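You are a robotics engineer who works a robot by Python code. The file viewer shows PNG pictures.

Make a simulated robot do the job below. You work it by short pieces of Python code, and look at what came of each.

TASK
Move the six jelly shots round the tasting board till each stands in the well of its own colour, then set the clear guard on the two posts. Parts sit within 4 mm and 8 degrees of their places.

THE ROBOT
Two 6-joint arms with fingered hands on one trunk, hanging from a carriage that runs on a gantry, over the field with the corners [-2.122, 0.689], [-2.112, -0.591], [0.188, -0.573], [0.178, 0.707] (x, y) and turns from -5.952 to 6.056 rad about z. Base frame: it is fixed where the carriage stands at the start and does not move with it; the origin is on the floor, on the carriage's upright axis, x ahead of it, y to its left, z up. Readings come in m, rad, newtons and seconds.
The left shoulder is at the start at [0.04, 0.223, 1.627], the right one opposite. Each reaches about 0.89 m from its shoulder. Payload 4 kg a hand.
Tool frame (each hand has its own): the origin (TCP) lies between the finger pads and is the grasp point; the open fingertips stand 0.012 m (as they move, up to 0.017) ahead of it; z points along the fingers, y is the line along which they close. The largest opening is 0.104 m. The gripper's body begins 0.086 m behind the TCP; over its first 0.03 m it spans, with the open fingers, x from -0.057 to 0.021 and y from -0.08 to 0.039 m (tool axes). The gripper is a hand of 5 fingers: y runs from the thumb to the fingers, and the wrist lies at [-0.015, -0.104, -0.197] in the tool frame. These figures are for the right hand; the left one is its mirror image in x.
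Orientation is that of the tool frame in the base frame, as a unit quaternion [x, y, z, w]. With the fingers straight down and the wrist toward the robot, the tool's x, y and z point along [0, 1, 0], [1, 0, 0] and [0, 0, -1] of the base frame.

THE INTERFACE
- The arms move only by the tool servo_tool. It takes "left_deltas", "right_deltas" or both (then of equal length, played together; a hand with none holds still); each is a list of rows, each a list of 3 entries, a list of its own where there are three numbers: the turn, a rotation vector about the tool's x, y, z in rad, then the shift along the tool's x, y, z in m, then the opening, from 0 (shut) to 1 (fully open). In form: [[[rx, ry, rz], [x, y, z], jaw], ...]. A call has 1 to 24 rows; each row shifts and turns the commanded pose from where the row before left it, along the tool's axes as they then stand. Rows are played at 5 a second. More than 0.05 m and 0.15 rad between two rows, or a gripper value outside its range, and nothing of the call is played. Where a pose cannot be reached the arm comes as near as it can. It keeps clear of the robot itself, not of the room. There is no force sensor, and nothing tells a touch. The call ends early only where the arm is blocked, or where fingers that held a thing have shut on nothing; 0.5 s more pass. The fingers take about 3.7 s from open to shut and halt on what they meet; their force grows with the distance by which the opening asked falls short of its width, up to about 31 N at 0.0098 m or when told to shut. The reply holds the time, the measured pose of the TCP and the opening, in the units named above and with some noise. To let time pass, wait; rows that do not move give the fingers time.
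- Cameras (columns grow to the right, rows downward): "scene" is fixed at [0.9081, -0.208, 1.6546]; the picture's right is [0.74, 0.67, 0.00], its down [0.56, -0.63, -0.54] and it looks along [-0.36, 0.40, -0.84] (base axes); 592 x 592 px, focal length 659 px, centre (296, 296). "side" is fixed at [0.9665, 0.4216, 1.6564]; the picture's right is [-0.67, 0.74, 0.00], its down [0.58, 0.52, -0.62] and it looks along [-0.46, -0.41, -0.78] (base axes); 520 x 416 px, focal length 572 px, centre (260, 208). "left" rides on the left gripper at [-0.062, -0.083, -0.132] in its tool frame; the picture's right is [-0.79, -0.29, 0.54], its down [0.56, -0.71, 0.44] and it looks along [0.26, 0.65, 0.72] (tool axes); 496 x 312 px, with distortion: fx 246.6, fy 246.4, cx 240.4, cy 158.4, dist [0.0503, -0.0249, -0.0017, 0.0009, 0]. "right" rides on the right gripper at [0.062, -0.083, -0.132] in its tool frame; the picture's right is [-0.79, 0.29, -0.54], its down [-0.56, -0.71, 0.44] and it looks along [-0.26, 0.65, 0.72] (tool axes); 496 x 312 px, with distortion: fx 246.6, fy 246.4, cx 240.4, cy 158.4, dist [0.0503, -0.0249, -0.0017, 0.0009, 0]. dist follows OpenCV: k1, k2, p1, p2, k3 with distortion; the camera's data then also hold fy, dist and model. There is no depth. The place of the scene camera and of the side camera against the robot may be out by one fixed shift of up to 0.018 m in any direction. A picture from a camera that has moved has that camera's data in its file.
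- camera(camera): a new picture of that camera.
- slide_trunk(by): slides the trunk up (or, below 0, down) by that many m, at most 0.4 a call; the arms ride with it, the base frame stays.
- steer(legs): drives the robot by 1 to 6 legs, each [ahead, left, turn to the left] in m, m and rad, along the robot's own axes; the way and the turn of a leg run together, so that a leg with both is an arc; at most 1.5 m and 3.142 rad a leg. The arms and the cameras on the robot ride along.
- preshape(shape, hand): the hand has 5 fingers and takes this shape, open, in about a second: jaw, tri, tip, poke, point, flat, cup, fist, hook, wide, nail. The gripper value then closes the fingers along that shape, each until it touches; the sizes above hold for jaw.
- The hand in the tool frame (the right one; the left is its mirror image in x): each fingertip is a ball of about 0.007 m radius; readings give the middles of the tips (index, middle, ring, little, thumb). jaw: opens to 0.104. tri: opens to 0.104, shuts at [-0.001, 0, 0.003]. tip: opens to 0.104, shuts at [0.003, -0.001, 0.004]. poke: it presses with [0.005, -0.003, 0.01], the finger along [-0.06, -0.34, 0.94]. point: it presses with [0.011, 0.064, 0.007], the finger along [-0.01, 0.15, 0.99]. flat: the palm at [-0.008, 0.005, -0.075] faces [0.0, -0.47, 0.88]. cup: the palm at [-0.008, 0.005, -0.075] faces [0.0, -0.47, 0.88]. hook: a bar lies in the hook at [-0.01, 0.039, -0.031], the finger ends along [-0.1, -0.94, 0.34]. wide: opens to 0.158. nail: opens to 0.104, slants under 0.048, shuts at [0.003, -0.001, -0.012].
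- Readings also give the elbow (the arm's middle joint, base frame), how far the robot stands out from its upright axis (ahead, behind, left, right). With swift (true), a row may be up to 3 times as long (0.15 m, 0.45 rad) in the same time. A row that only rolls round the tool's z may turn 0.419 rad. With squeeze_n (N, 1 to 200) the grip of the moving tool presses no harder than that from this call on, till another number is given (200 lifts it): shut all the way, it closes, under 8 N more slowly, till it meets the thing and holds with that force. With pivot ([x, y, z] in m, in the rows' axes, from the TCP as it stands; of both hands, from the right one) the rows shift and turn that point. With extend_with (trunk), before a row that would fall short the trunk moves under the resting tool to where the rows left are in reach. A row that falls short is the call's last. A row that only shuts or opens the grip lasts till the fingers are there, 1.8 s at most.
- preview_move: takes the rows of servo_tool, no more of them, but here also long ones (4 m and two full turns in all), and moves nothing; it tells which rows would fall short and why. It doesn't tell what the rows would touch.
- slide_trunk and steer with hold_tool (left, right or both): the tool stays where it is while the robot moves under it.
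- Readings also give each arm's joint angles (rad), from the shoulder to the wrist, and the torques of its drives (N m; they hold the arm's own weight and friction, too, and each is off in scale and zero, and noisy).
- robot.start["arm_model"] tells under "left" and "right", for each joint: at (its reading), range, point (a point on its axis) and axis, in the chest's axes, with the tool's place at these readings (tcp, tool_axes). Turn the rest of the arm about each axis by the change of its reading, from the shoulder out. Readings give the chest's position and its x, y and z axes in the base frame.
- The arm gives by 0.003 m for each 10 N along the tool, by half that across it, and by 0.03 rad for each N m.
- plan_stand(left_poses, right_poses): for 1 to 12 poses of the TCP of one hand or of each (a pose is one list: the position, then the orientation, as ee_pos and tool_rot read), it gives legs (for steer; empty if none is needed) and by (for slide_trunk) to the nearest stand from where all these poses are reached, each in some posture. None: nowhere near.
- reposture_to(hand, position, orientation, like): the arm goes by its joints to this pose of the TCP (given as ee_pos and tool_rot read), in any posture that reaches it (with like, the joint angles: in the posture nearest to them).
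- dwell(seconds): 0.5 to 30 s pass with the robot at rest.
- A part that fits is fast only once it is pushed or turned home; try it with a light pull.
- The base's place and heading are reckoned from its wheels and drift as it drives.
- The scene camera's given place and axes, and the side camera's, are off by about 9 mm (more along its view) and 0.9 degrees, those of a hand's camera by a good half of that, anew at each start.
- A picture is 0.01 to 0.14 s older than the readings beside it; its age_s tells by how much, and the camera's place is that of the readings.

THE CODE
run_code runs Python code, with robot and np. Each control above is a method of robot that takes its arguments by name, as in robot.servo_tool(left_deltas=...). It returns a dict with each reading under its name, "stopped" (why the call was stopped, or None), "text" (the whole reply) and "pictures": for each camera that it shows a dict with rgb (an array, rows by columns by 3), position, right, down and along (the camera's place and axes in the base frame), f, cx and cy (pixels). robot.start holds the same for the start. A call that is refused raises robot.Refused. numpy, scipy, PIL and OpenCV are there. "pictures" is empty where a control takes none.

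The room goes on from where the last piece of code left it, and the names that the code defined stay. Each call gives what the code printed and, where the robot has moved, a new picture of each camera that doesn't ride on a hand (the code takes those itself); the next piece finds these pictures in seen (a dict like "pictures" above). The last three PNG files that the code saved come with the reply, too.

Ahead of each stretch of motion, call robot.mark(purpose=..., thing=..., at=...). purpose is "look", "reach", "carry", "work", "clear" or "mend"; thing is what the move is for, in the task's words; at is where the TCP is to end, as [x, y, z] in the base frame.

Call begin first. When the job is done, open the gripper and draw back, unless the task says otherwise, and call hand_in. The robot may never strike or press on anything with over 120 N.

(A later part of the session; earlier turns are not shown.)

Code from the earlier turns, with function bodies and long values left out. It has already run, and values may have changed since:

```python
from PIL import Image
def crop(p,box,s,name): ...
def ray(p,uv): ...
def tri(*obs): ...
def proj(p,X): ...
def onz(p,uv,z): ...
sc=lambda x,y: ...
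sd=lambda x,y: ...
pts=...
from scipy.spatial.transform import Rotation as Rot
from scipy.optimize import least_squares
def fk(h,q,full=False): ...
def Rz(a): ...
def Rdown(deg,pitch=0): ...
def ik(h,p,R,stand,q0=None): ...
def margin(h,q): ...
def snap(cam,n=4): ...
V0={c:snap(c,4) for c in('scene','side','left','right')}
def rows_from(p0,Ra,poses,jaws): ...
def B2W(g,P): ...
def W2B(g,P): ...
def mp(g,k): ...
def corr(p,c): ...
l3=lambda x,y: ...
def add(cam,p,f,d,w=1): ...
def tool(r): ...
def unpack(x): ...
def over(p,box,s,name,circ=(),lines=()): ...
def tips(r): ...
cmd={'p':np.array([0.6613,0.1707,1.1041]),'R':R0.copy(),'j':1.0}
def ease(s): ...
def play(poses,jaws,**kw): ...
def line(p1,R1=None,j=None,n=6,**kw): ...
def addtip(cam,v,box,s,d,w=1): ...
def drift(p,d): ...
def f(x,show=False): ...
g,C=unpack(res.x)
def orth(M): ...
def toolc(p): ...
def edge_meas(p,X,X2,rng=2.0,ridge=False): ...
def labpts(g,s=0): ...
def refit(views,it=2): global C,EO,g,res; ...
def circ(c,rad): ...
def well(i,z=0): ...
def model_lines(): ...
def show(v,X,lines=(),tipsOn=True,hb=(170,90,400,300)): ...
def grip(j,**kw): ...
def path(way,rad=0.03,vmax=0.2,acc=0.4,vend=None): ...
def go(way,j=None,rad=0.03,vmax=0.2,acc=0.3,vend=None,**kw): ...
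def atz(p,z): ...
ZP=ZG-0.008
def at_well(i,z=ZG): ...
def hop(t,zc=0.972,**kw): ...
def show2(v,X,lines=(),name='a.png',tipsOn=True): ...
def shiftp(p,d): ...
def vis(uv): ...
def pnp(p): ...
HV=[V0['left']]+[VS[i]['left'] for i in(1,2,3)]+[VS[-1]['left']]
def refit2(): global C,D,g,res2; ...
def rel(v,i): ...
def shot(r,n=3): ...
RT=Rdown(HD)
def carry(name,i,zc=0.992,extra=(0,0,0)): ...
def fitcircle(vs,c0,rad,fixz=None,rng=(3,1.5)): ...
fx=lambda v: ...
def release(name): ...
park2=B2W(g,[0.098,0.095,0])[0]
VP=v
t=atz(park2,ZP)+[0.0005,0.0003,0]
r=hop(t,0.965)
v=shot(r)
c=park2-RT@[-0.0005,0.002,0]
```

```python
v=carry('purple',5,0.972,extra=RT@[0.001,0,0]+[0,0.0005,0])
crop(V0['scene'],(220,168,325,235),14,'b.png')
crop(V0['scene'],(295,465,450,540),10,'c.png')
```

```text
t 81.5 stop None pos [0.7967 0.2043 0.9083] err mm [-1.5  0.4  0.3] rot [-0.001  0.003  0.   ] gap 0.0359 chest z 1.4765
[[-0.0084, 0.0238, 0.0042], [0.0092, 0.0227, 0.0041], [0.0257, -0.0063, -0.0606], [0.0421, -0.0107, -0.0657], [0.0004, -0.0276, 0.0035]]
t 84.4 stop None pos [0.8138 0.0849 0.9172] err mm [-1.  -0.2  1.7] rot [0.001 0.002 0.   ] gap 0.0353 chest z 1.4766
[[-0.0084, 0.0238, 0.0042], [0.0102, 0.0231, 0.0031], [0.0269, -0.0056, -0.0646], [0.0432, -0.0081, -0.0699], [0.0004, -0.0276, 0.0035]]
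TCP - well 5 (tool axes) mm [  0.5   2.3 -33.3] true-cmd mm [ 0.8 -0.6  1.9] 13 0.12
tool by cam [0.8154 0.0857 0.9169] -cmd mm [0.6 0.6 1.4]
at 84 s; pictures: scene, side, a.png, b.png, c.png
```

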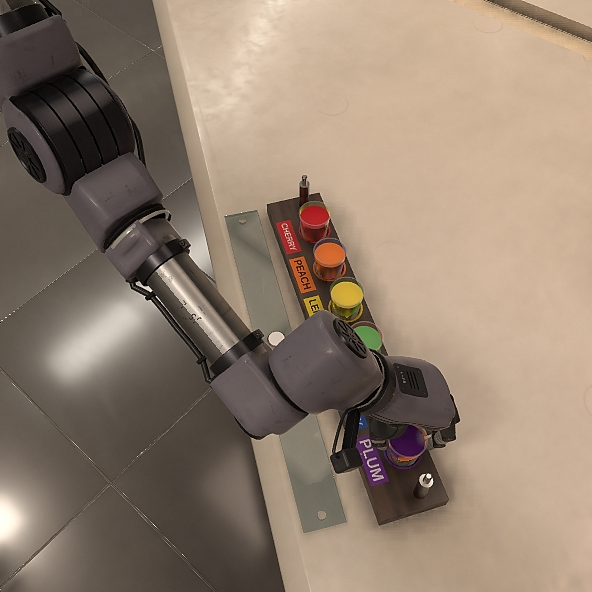

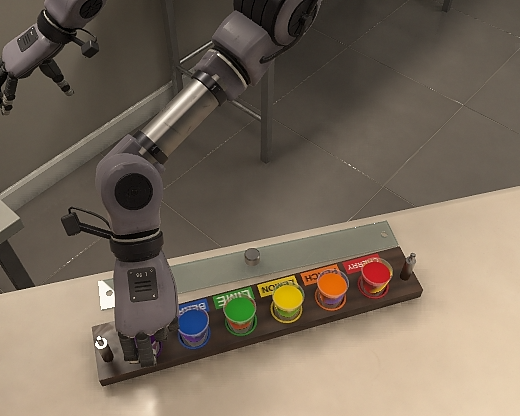

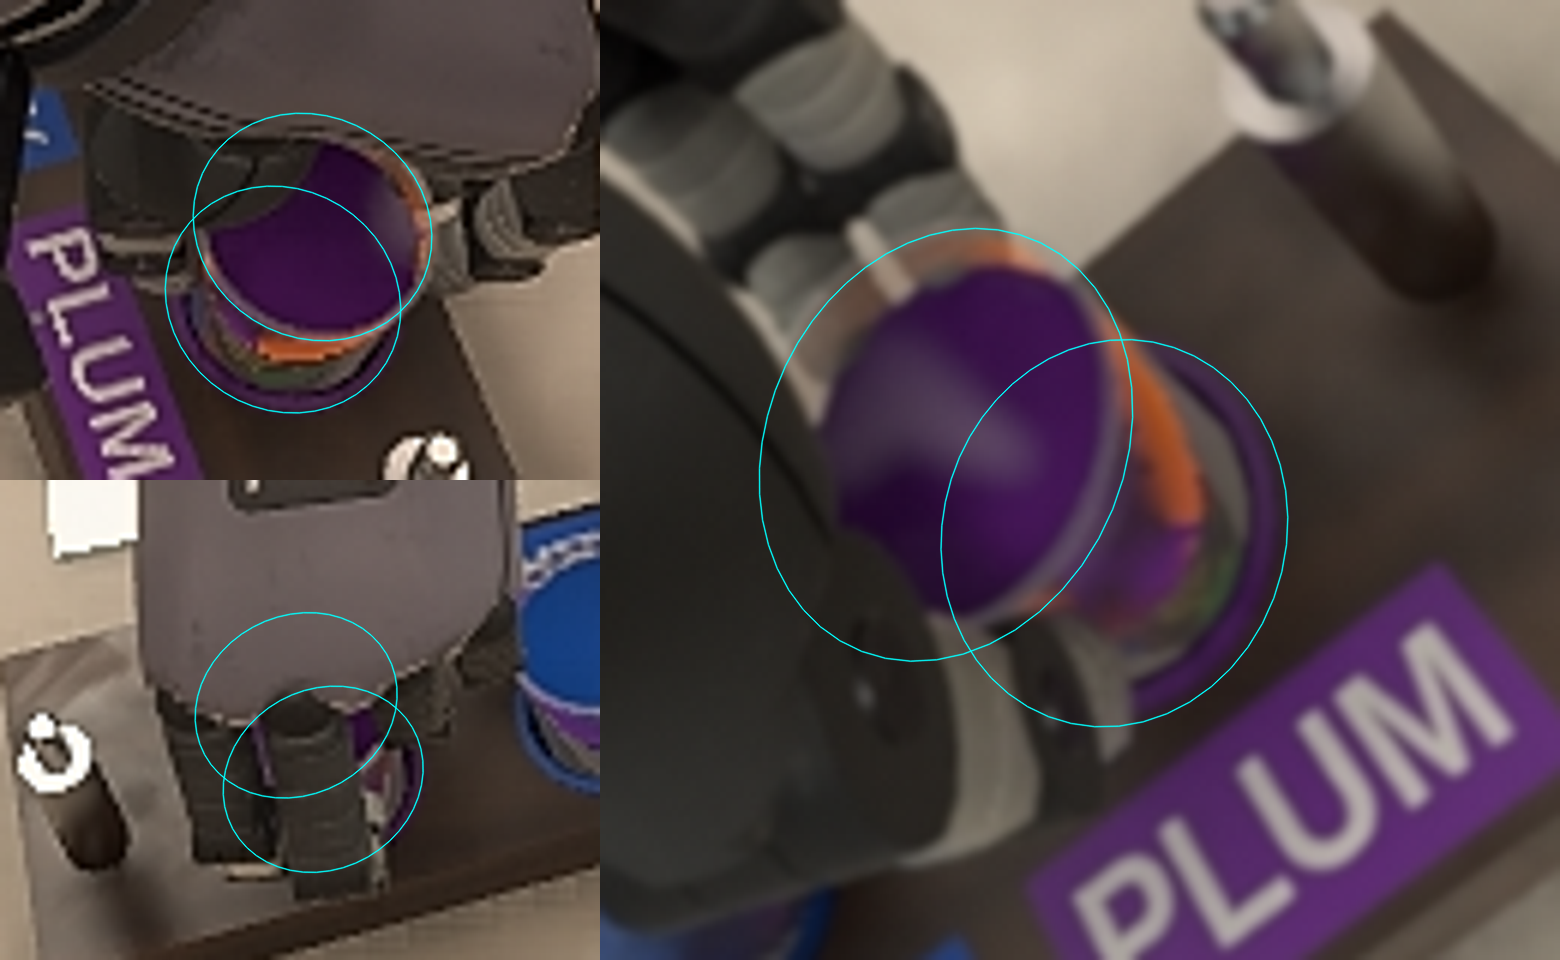

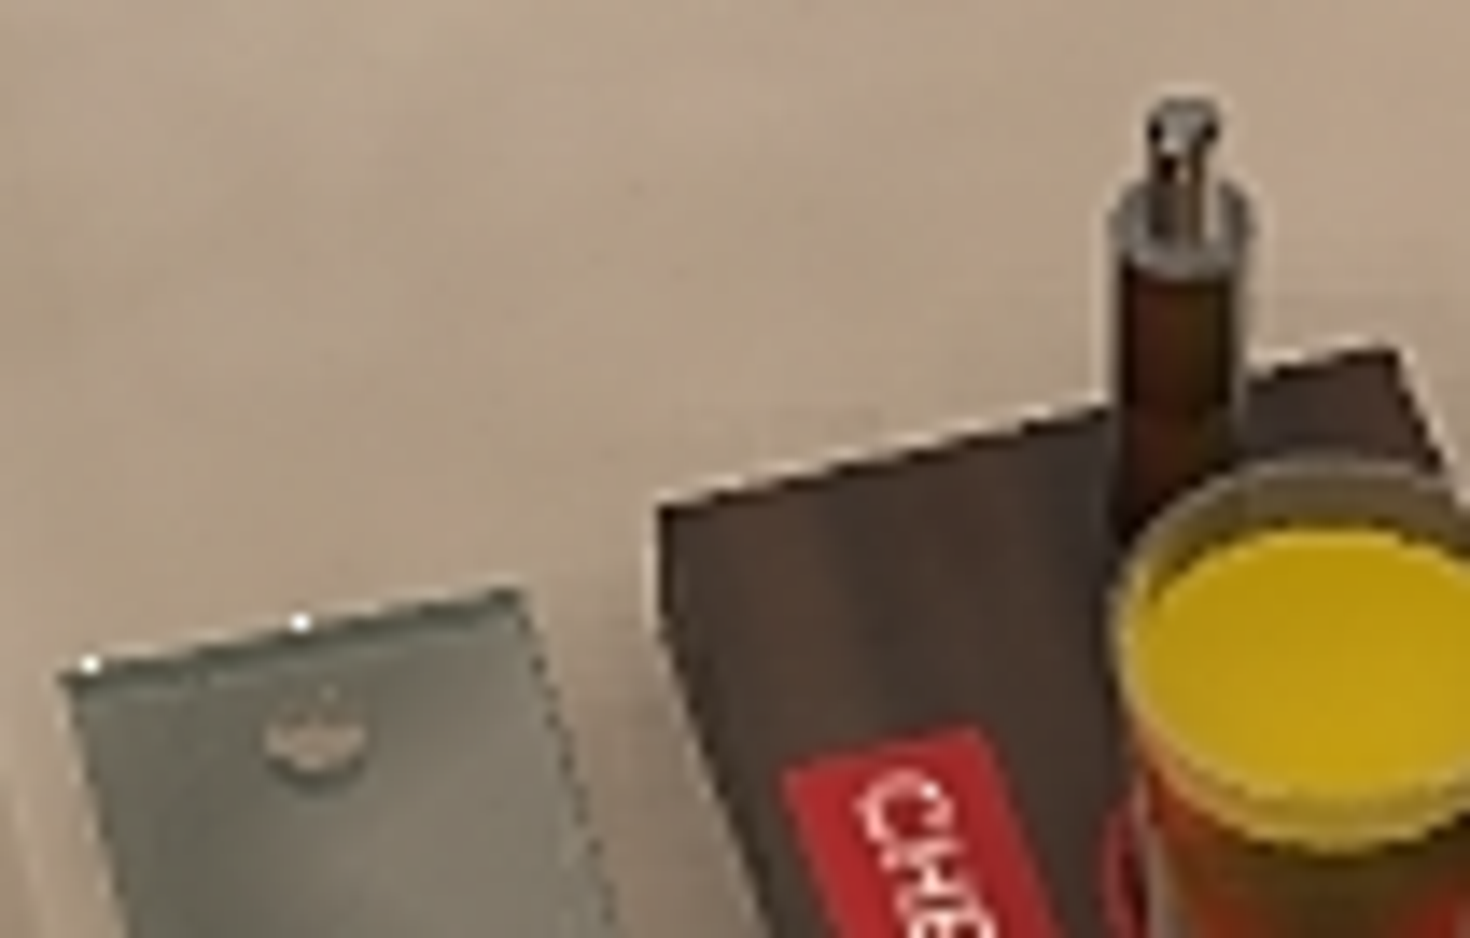

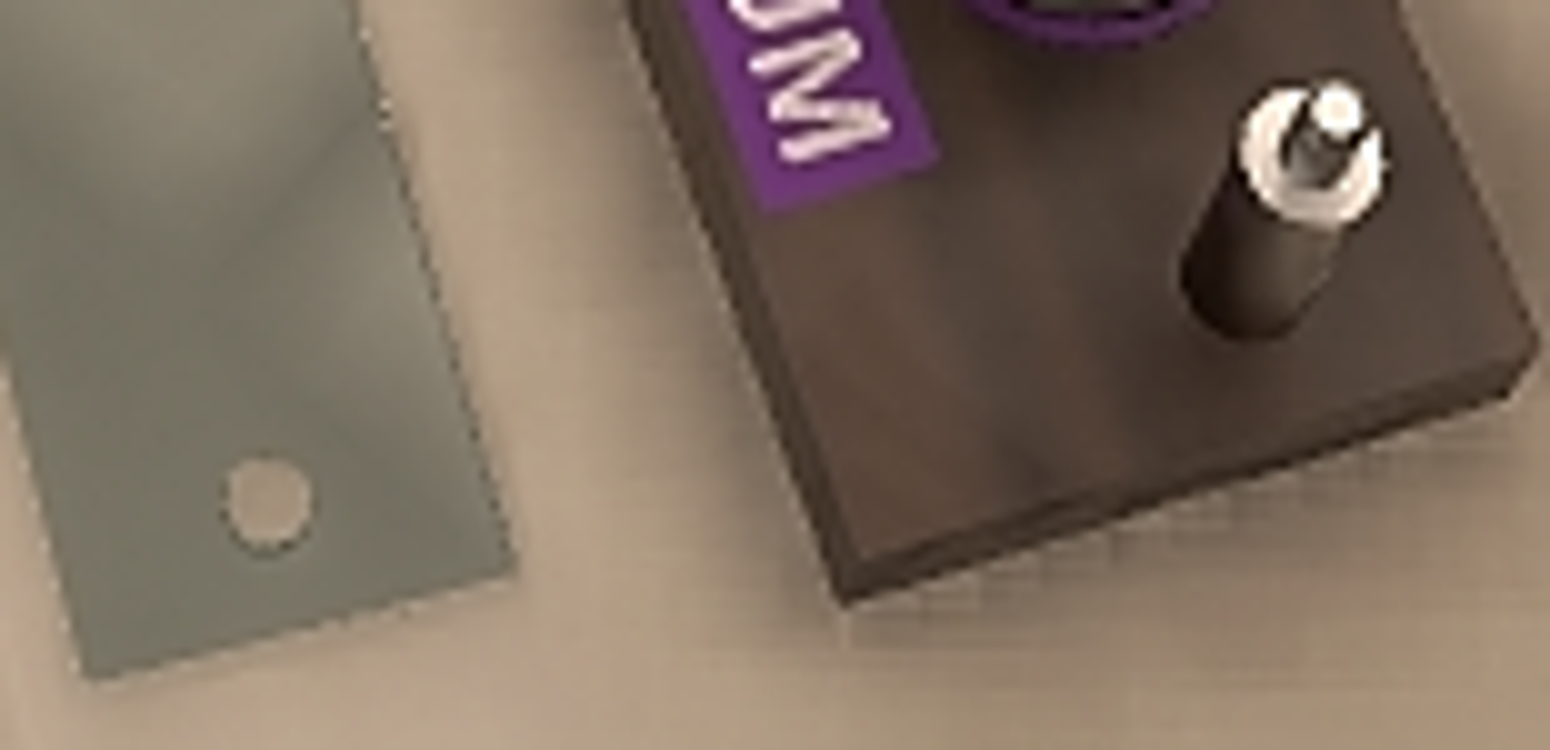

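```python
cs,cd=fx(V0);cl=corr(shiftp(HV[1],D[1]),C['left']);cl0=corr(shiftp(HV[0],D[0]),C['left'])
for k in ('knob','h1','h2','g1','g2','g3','pin1','pin2'):
    X,e=tri((cs,sc(*pts[k][0])),(cd,sd(*pts[k][1])));print(k,X,W2B(g,X),np.round(e,4))
cp=corr(shiftp(VP['left'],pnp(VP['left'])[0]),C['left'])
s2,e=tri((cs,(295+131.3,465+15.7)),(cd,sd(84,573)),(cp,(190+685/6,140+82/6)));print('shoulder2',W2B(g,s2),e)
s1,e=tri((cs,(220+1181/14,168+224/14)),(cd,(210+1405/7,235+180/7)),(cl0,(1213/3,710/3)));print('shoulder1',W2B(g,s1),e)
kn,e=tri((cs,sc(267,714)),(cd,sd(689,213)),(cl,(1320/3,854/3)));print('knob',kn,W2B(g,kn),e)
h2,e=tri((cs,(295+26.8,465+50.3)),(cd,sd(118,372)),(cl,(1261/3,341/3)));print('h2',W2B(g,h2),e)
GD=dict(L=0.2415,Wd=0.026,H=0.228)
def GW(x,P): return np.atleast_2d(P)@Rot.from_euler('ZYX',x[3:6]).as_matrix().T+x[:3]
def gpts(L,Wd,s=0):
    P=[[a*L+s*.002,b*Wd,0] for a in np.linspace(-.97,.97,60) for b in(-1,1)]
    P+=[[a*L,b*Wd+s*.002,0] for b in np.linspace(-.8,.8,9) for a in(-1,1)]
    return np.array(P)
def fitguard(ps,x0,rngs=(3,1.5),free=False,prior=(.01,.01,.01,.05,.05,.03)):
    x=np.r_[x0[:6],GD['L'],GD['Wd']];xp=x.copy()
    for rg in rngs:
        E=[]
        for p in ps:
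            uv,n,ok=edge_meas(p,GW(x,gpts(*x[6:])),GW(x,gpts(*x[6:],1)),rg)
            if 'dist' in p: ok&=vis(uv)
            E.append((p,uv,n,ok))
        def ff(x):
            X=GW(x,gpts(*x[6:]));o=[((proj(p,X[ok])-uv[ok])*n[ok]).sum(1)/.4 for p,uv,n,ok in E]
            return np.concatenate(o+[(x-xp)/np.r_[prior,[.005 if free else 1e-5]*2]])
        rr=least_squares(ff,x,x_scale=.01,loss='soft_l1');x=rr.x
    print([int(e[3].sum()) for e in E],np.median(abs(rr.fun)))
    return x
def glines(x):
    L,Wd,H=GD['L'],GD['Wd'],GD['H']
    c=np.array([[-L,-Wd,0],[L,-Wd,0],[L,Wd,0],[-L,Wd,0],[-L,-Wd,0]]);P=np.vstack([np.linspace(c[i],c[i+1],30) for i in range(4)])
    return [GW(x,P),GW(x,circ([-H,0,0],.0057)),GW(x,circ([H,0,0],.0057)),GW(x,circ([0,0,GD.get('kz',.026)],.012))]
xg=fitguard([cs,cd,cl],np.r_[kn[:2],0.865,g['yaw']-0.044,0,0],free=True);print(xg,W2B(g,xg[:3]),xg[3]-g['yaw'])
GD['L'],GD['Wd']=xg[6:];GD['kz']=kn[2]-xg[2]
def tiles(ps,Xs,lines,name,h=20,s=12):
    rows=[]
    for p in ps:
        row=[]
        for X in Xs:
            u,w=proj(p,X)[0].astype(int);row.append(over(p,(u-h,w-h,u+h,w+h),s,None,lines=lines))
        rows.append(np.hstack(row))
    Image.fromarray(np.vstack(rows)).save(name)
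tiles([cs,cd],GW(xg,[[-.228,0,0],[0,0,.013],[.228,0,0]]),glines(xg),'a.png')
over(cl,(385,90,496,312),5,'b.png',lines=[l[l[:,0]>.56] for l in glines(xg) if (l[:,0]>.56).any()]);
```

```text
knob [0.6003 0.0909 0.891 ] [[-0.0126 -0.1036  0.0069]] [0.0005 0.0005]
h1 [0.4101 0.2175 0.8632] [[-0.2408 -0.0938 -0.021 ]] [0.0001 0.0001]
h2 [ 0.79   -0.0358  0.8646] [[ 0.2153 -0.1137 -0.0196]] [0.0001 0.0001]
g1 [0.3853 0.2048 0.866 ] [[-0.2554 -0.1175 -0.0182]] [0.0003 0.0003]
g2 [ 0.7884 -0.0654  0.8651] [[ 0.2293 -0.1399 -0.019 ]] [0.0004 0.0004]
g3 [ 0.8167 -0.0223  0.8639] [[ 0.2312 -0.0884 -0.0202]] [0.0001 0.0001]
pin1 [0.4693 0.2911 0.9455] [[-0.2283 -0.0001  0.0614]] [0. 0.]
pin2 [0.8599 0.055  0.9462] [[0.2282 0.0001 0.0621]] [0. 0.]
shoulder2 [[0.2284 0.0003 0.0458]] [np.float64(0.00020861130593377607), np.float64(0.00036602382510539074), np.float64(0.0003129651312953585)]
shoulder1 [[-0.2285  0.0005  0.0449]] [np.float64(0.0002574054675735894), np.float64(0.00034399576396497666), np.float64(0.00017531938248714702)]
knob [0.6    0.091  0.8907] [[-0.0129 -0.1036  0.0065]] [np.float64(0.0005980271366719412), np.float64(0.0004466951084759874), np.float64(0.00030168889547968643)]
h2 [[ 0.2152 -0.1136 -0.0199]] [np.float64(0.00017663442463431198), np.float64(0.0003450974808770517), np.float64(0.00038457717304297235)]
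[130, 129, 74] 0.3933518104422438
[ 0.5999  0.0917  0.863  -0.5886 -0.0035 -0.0584  0.244   0.0265] [[-0.0133 -0.1031 -0.0212]] -0.04436890235871127
at 84 s; pictures: a.png, b.png
```

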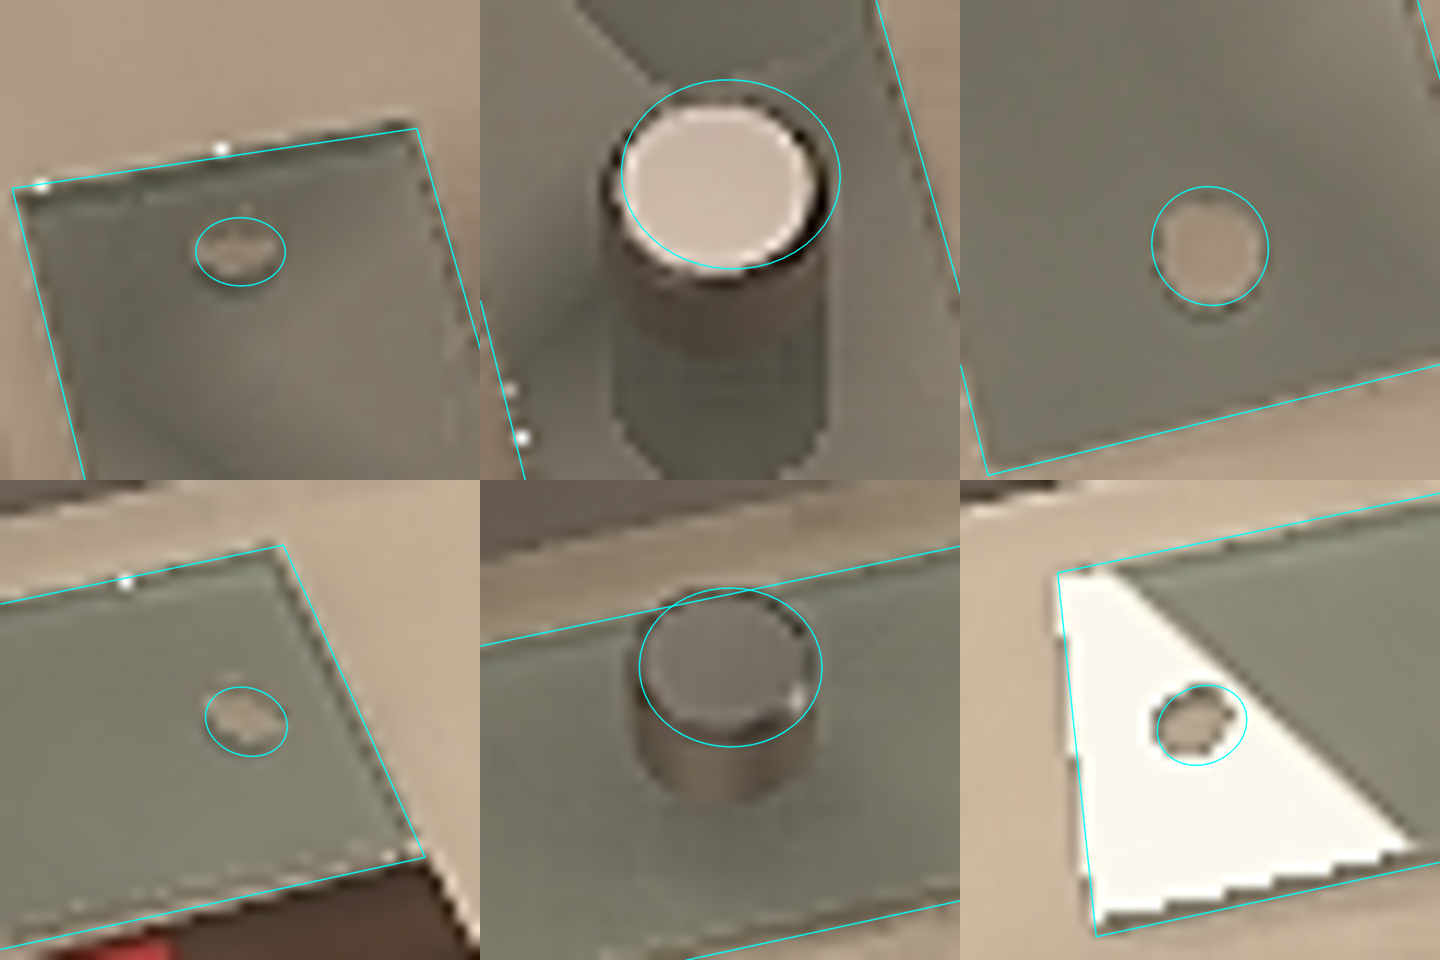

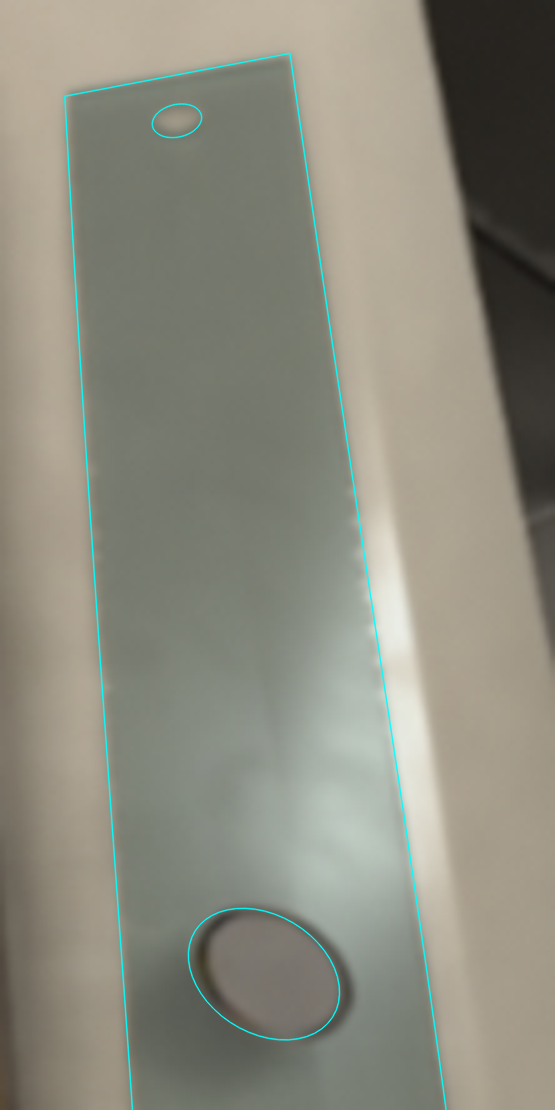

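```python
xg=fitguard([cs,cd,cl],np.r_[kn[:2],0.864,g['yaw']-0.044,0,0],free=True,prior=(.01,.01,.0003,.05,.001,.001));print(xg,xg[3]-g['yaw'])
GD['L'],GD['Wd']=xg[6:];GD['kz']=kn[2]-xg[2]
release('purple')
t=atz(kn+RT@[-0.0005,0.0018,0]-[0.0008,-0.0004,0],0.883)
robot.mark(purpose='reach',thing='clear guard',at=t.tolist())
P=path([cmd['p'],atz(cmd['p'],0.965),atz(t,0.95),t],[0.03,0.045],0.2,0.3,0.2)
js=np.interp(np.arange(len(P)),[2,len(P)-4],[0.6,0.44])
r=play([(p,RT) for p in P],js);print(r['left_fingertips']);v=shot(r)
print(pnp(v['left']))
show2(v,kn,[circ(kn,.012)])
for i in range(6): print(i,((fitcircle(fx(v),well(i,.0345),.0205)-well(i))*1e3).round(1),((fitcircle(fx(V0),well(i,.0345),.0205)-well(i))*1e3).round(1))
```

```text
[124, 131, 74] 0.5155582187700669
[ 0.5999  0.0916  0.8631 -0.5888 -0.0028 -0.026   0.2439  0.0266] -0.044481237815508834
t 85.8 stop None pos [0.8147 0.0841 0.9164] err mm [-0.1 -1.   0.9] rot [-0.001  0.003  0.   ] gap 0.0618 chest z 1.4765
t 88.6 stop None pos [0.6    0.092  0.8828] err mm [-0.7 -0.5 -0.2] rot [0.001 0.002 0.   ] gap 0.0463 chest z 1.4765
[[-0.0081, 0.0299, 0.0036], [0.0102, 0.0295, 0.0043], [0.0259, -0.0069, -0.0549], [0.0418, -0.0097, -0.062], [0.0004, -0.0312, 0.0031]]
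(array([ 0.0006, -0.0004, -0.001 , -0.0006,  0.0018, -0.0007]), 41, np.float64(0.2881324571882726))
tool by cam [0.6008 0.0933 0.8839] -cmd mm [0.1 0.9 0.9]
0 [-0.4 -0.1 32.2] [-0.   1.1 31.1]
1 [-0.1 -0.5 32.3] [ 0.4 -0.1 33.3]
2 [-0.5  0.8 32.3] [ 0.8 -1.6 34.8]
3 [ 0.2 -0.7 32.3] [ 0.1  0.2 32.7]
4 [-0.2 -0.6 34.3] [ 0.4  0.3 32.6]
5 [ 0.5  0.2 32.6] [ 0.3  0.6 32.5]
at 89 s; pictures: scene, side, a.png
```

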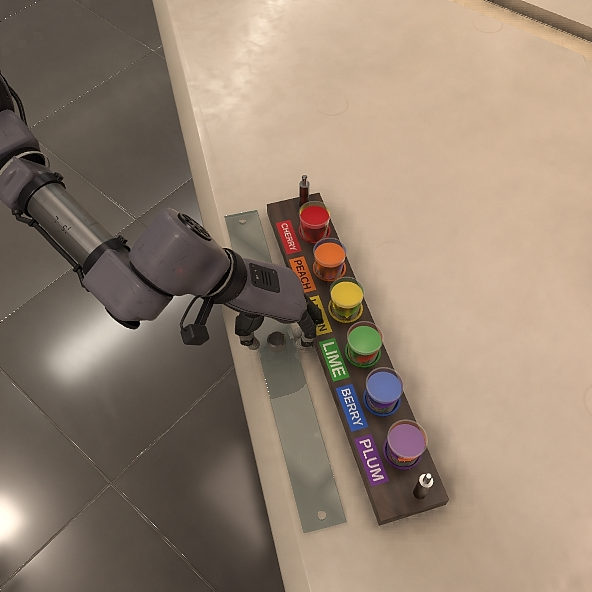

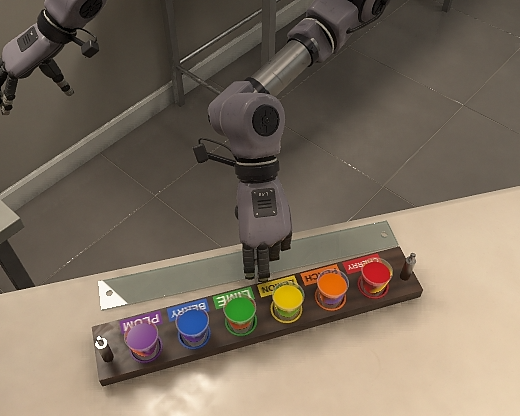

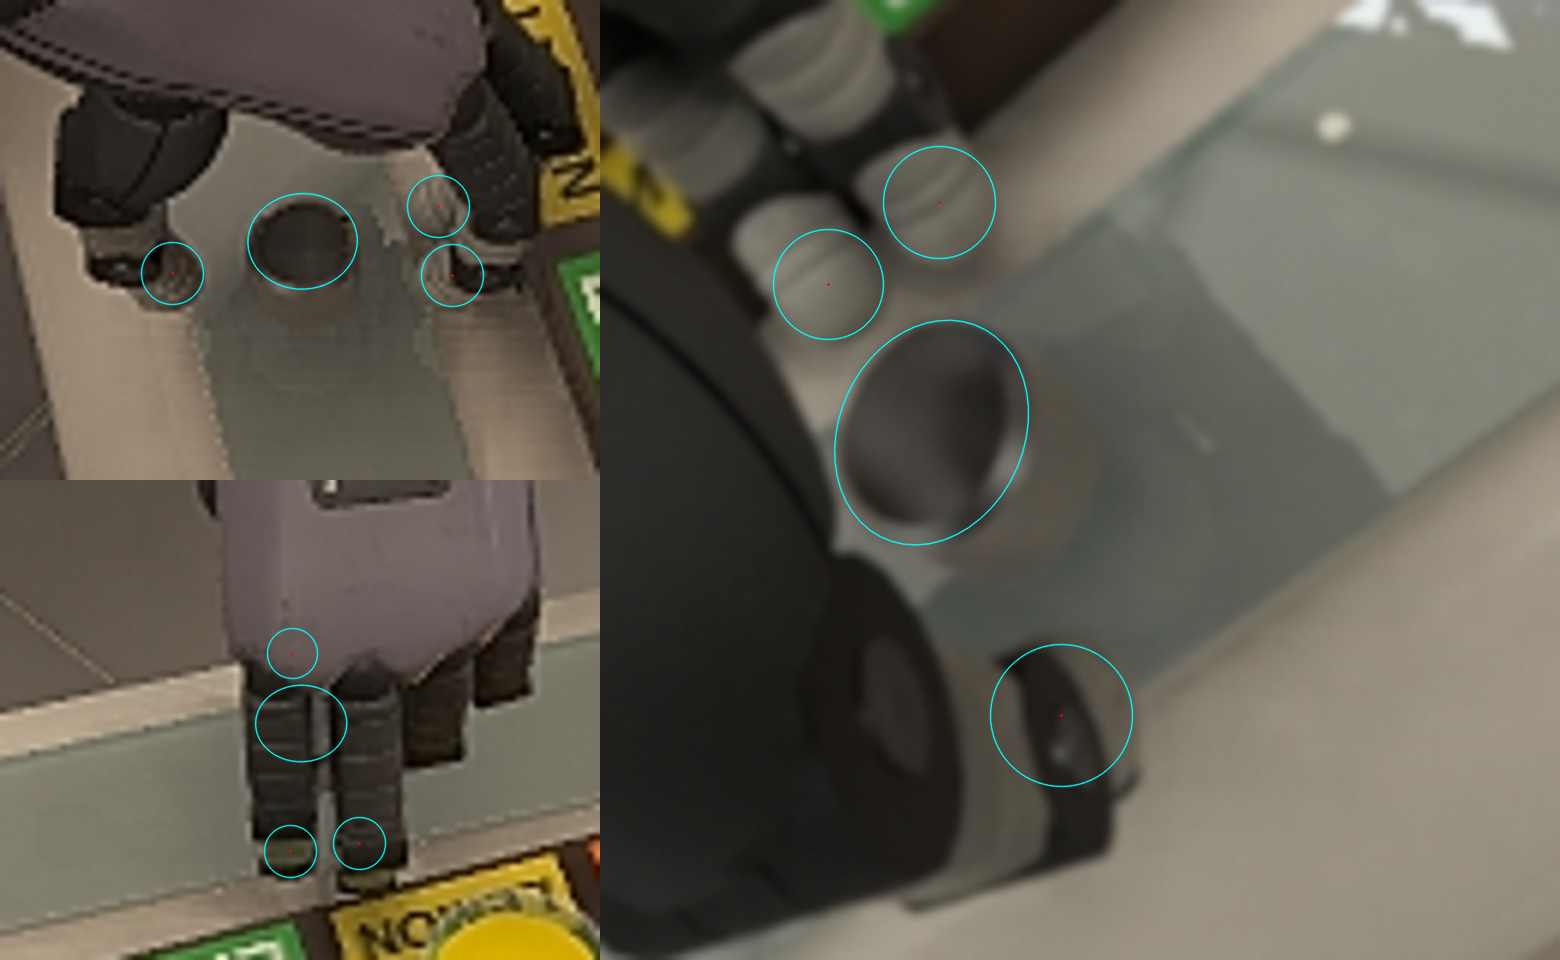

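```python
VB=v
r=grip(0,squeeze_n=15);print(r['left_fingertips']);v=shot(r)
xb=fitguard(fx(VB),xg,prior=(.01,.01,.001,.05,.05,.003));print(xb)
x1=fitguard(fx(v),xg,(5,3,1.5),prior=(.01,.01,.001,.05,.05,.003));print(x1,x1-xb)
show2(v,kn,[circ(kn,.012)])
tiles(fx(v),GW(x1,[[-.228,0,0],[0,0,.013],[.228,0,0]]),glines(x1),'b.png')
```

```text
t 90.7 stop None pos [0.6006 0.0917 0.8822] err mm [-0.1 -0.8 -0.8] rot [-0.001  0.003  0.   ] gap 0.0178 chest z 1.4765
[[-0.0071, 0.0144, 0.005], [0.01, 0.0123, 0.0025], [0.025, -0.0069, -0.0598], [0.0422, -0.0107, -0.0657], [0.0005, -0.0176, 0.0022]]
[112, 116] 0.41590180921775755
[ 0.5999  0.0918  0.8629 -0.5882 -0.0022 -0.0415  0.2439  0.0266]
[109, 119] 0.4388258843308704
[ 0.5997  0.0918  0.863  -0.5867 -0.0024 -0.039   0.2439  0.0266] [-0.0001 -0.      0.      0.0015 -0.0002  0.0025  0.      0.    ]
tool by cam [0.5993 0.094  0.8816] -cmd mm [-1.4  1.5 -1.4]
at 91 s; pictures: scene, side, a.png, b.png
```

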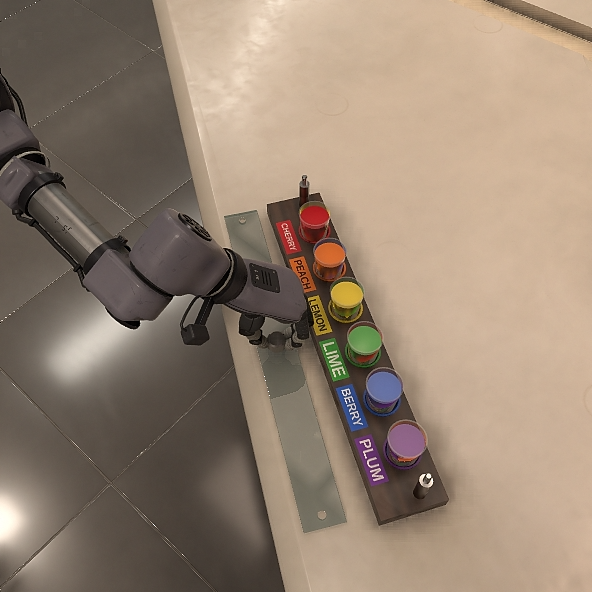

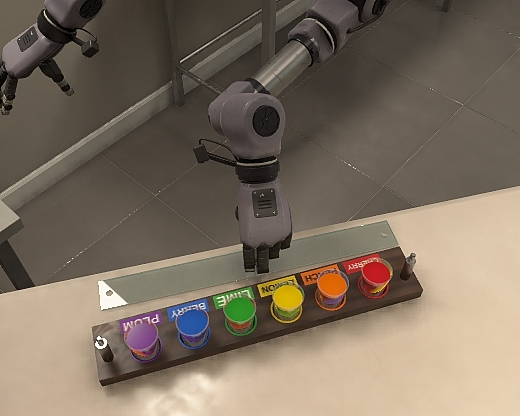

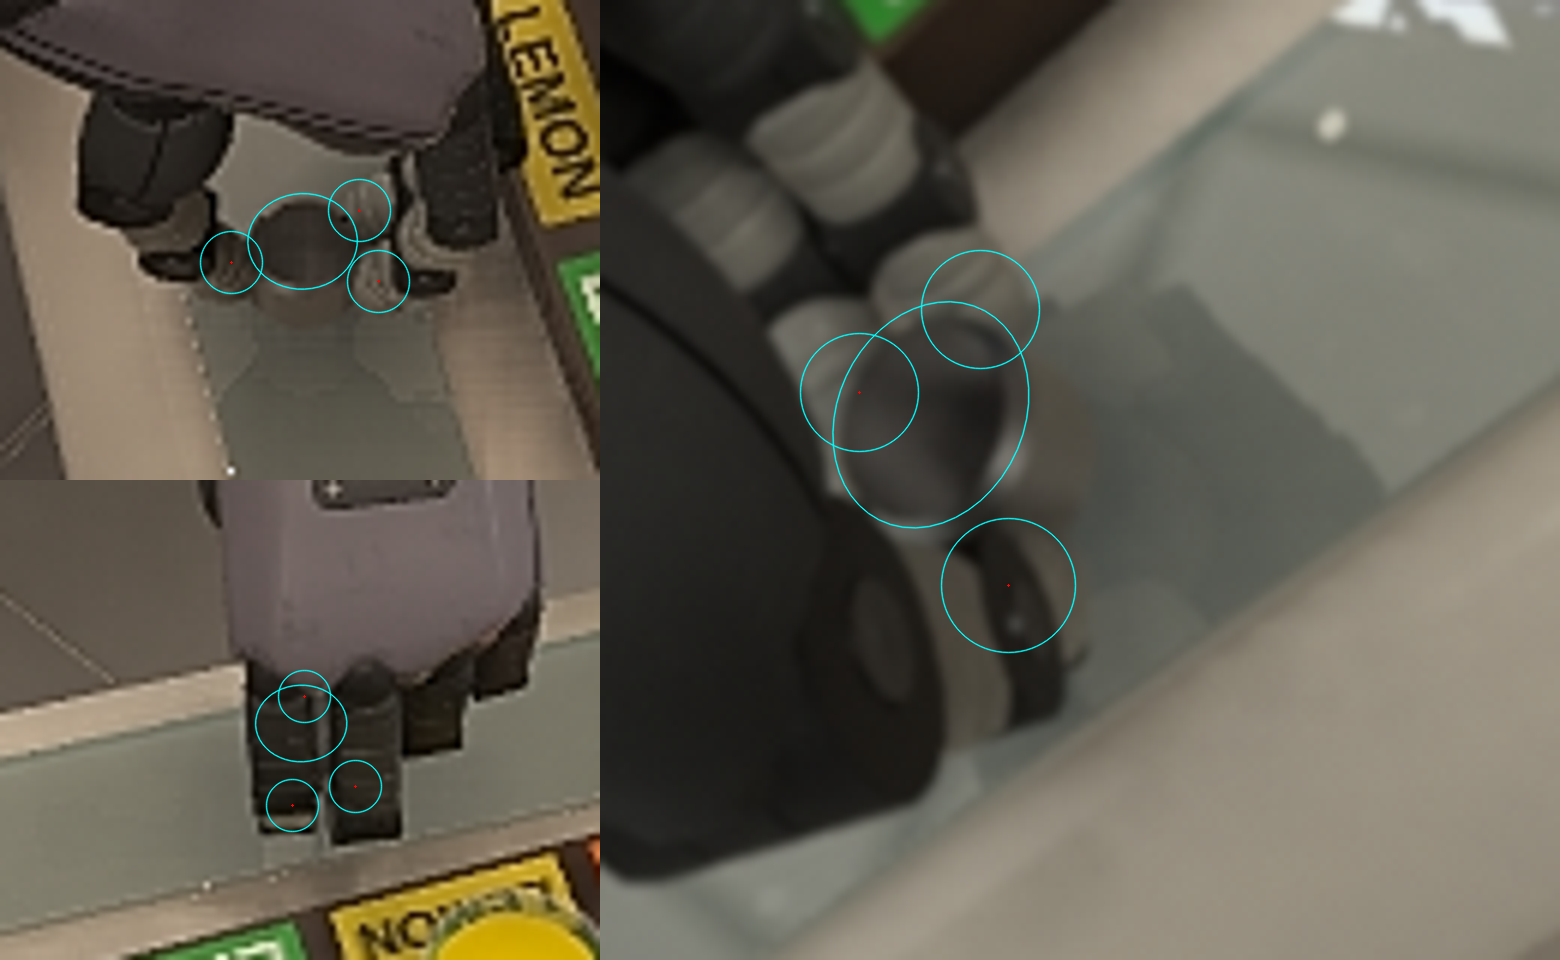

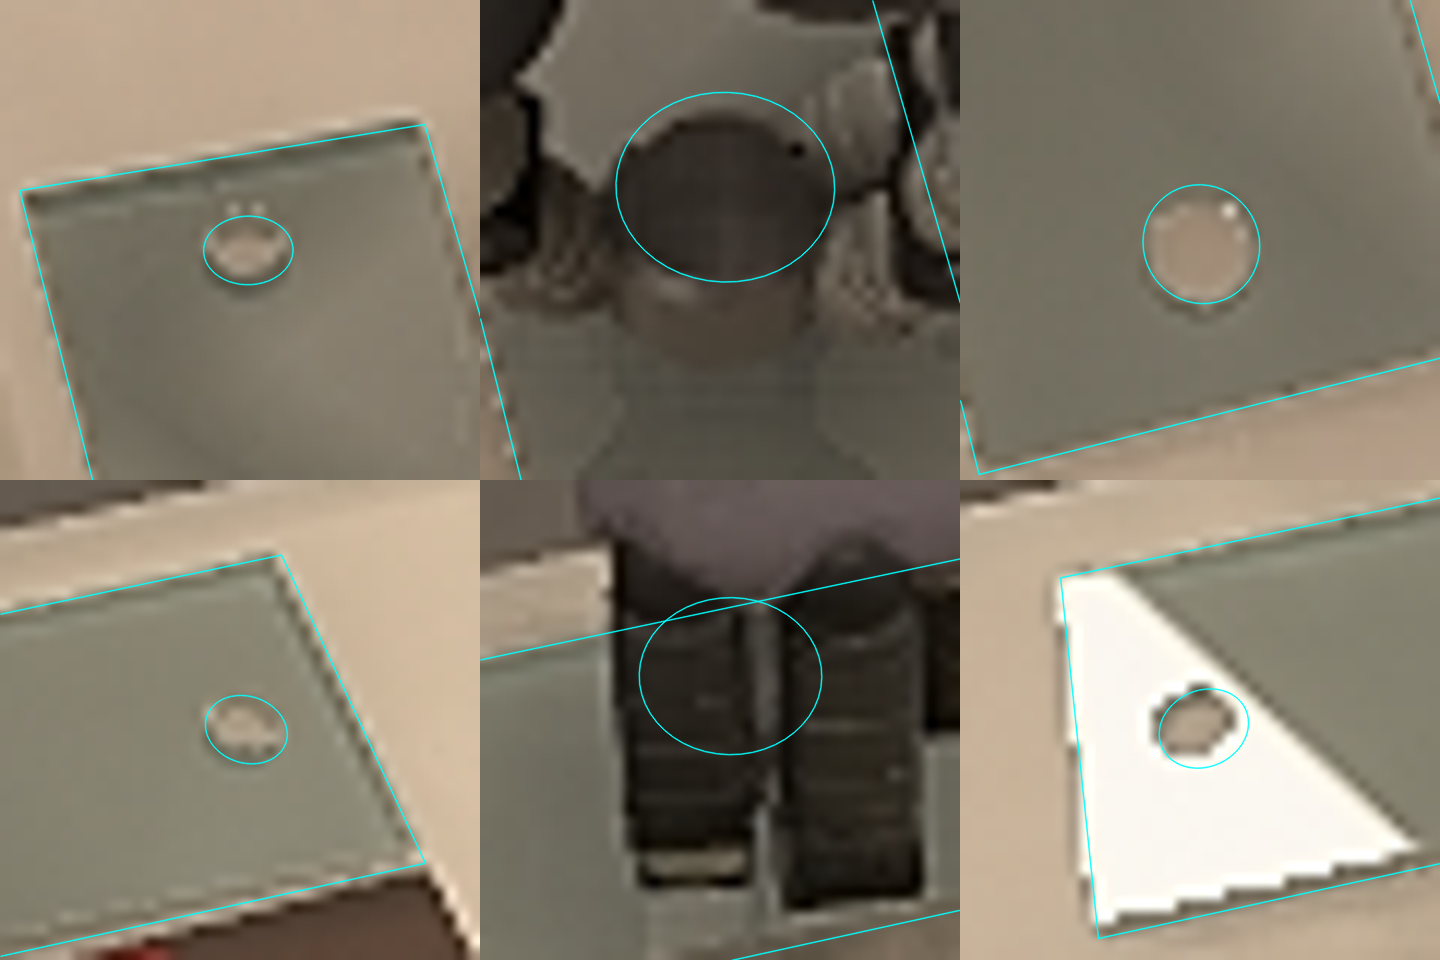

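```python
grasp_p=cmd['p'].copy();dyaw=g['yaw']-x1[3]
gc0=np.array([0.5999,0.0912,0.864])
seat=B2W(g,[0,0.0002,0.0454+0.002])[0]
final=seat+Rz(dyaw)@(grasp_p-gc0);print(final,dyaw)
robot.mark(purpose='carry',thing='clear guard',at=final.tolist())
r=line(grasp_p+[0,0,0.08],Rz(dyaw)@RT,n=8);print(r['left_fingertips']);v=shot(r)
xp=np.r_[gc0+[0,0,.08],g['yaw'],0,0]
x2=fitguard(fx(v),xp,(5,3,1.5));print(x2,x2[:6]-xp)
tiles(fx(v),GW(x2,[[-.228,0,0],[0,0,.013],[.228,0,0]]),glines(x2),'b.png')
crop(v['left'],(170,0,496,312),4,'c.png')
```

```text
[0.6656 0.1745 0.9505] 0.0424119239872196
t 92.7 stop None pos [0.5993 0.0922 0.9622] err mm [-1.4 -0.3 -0.8] rot [-0.005 -0.002 -0.002] gap 0.0168 chest z 1.4765
[[-0.0071, 0.0144, 0.005], [0.0108, 0.0115, 0.0037], [0.0265, -0.0049, -0.0666], [0.0433, -0.0067, -0.07], [0.0005, -0.0176, 0.0022]]
[109, 110] 0.7244673324471692
[ 0.5989  0.091   0.942  -0.5444  0.0178 -0.0352  0.2439  0.0264] [-0.001  -0.0002 -0.002  -0.0001  0.0178 -0.0352]
at 93 s; pictures: scene, side, b.png, c.png
```

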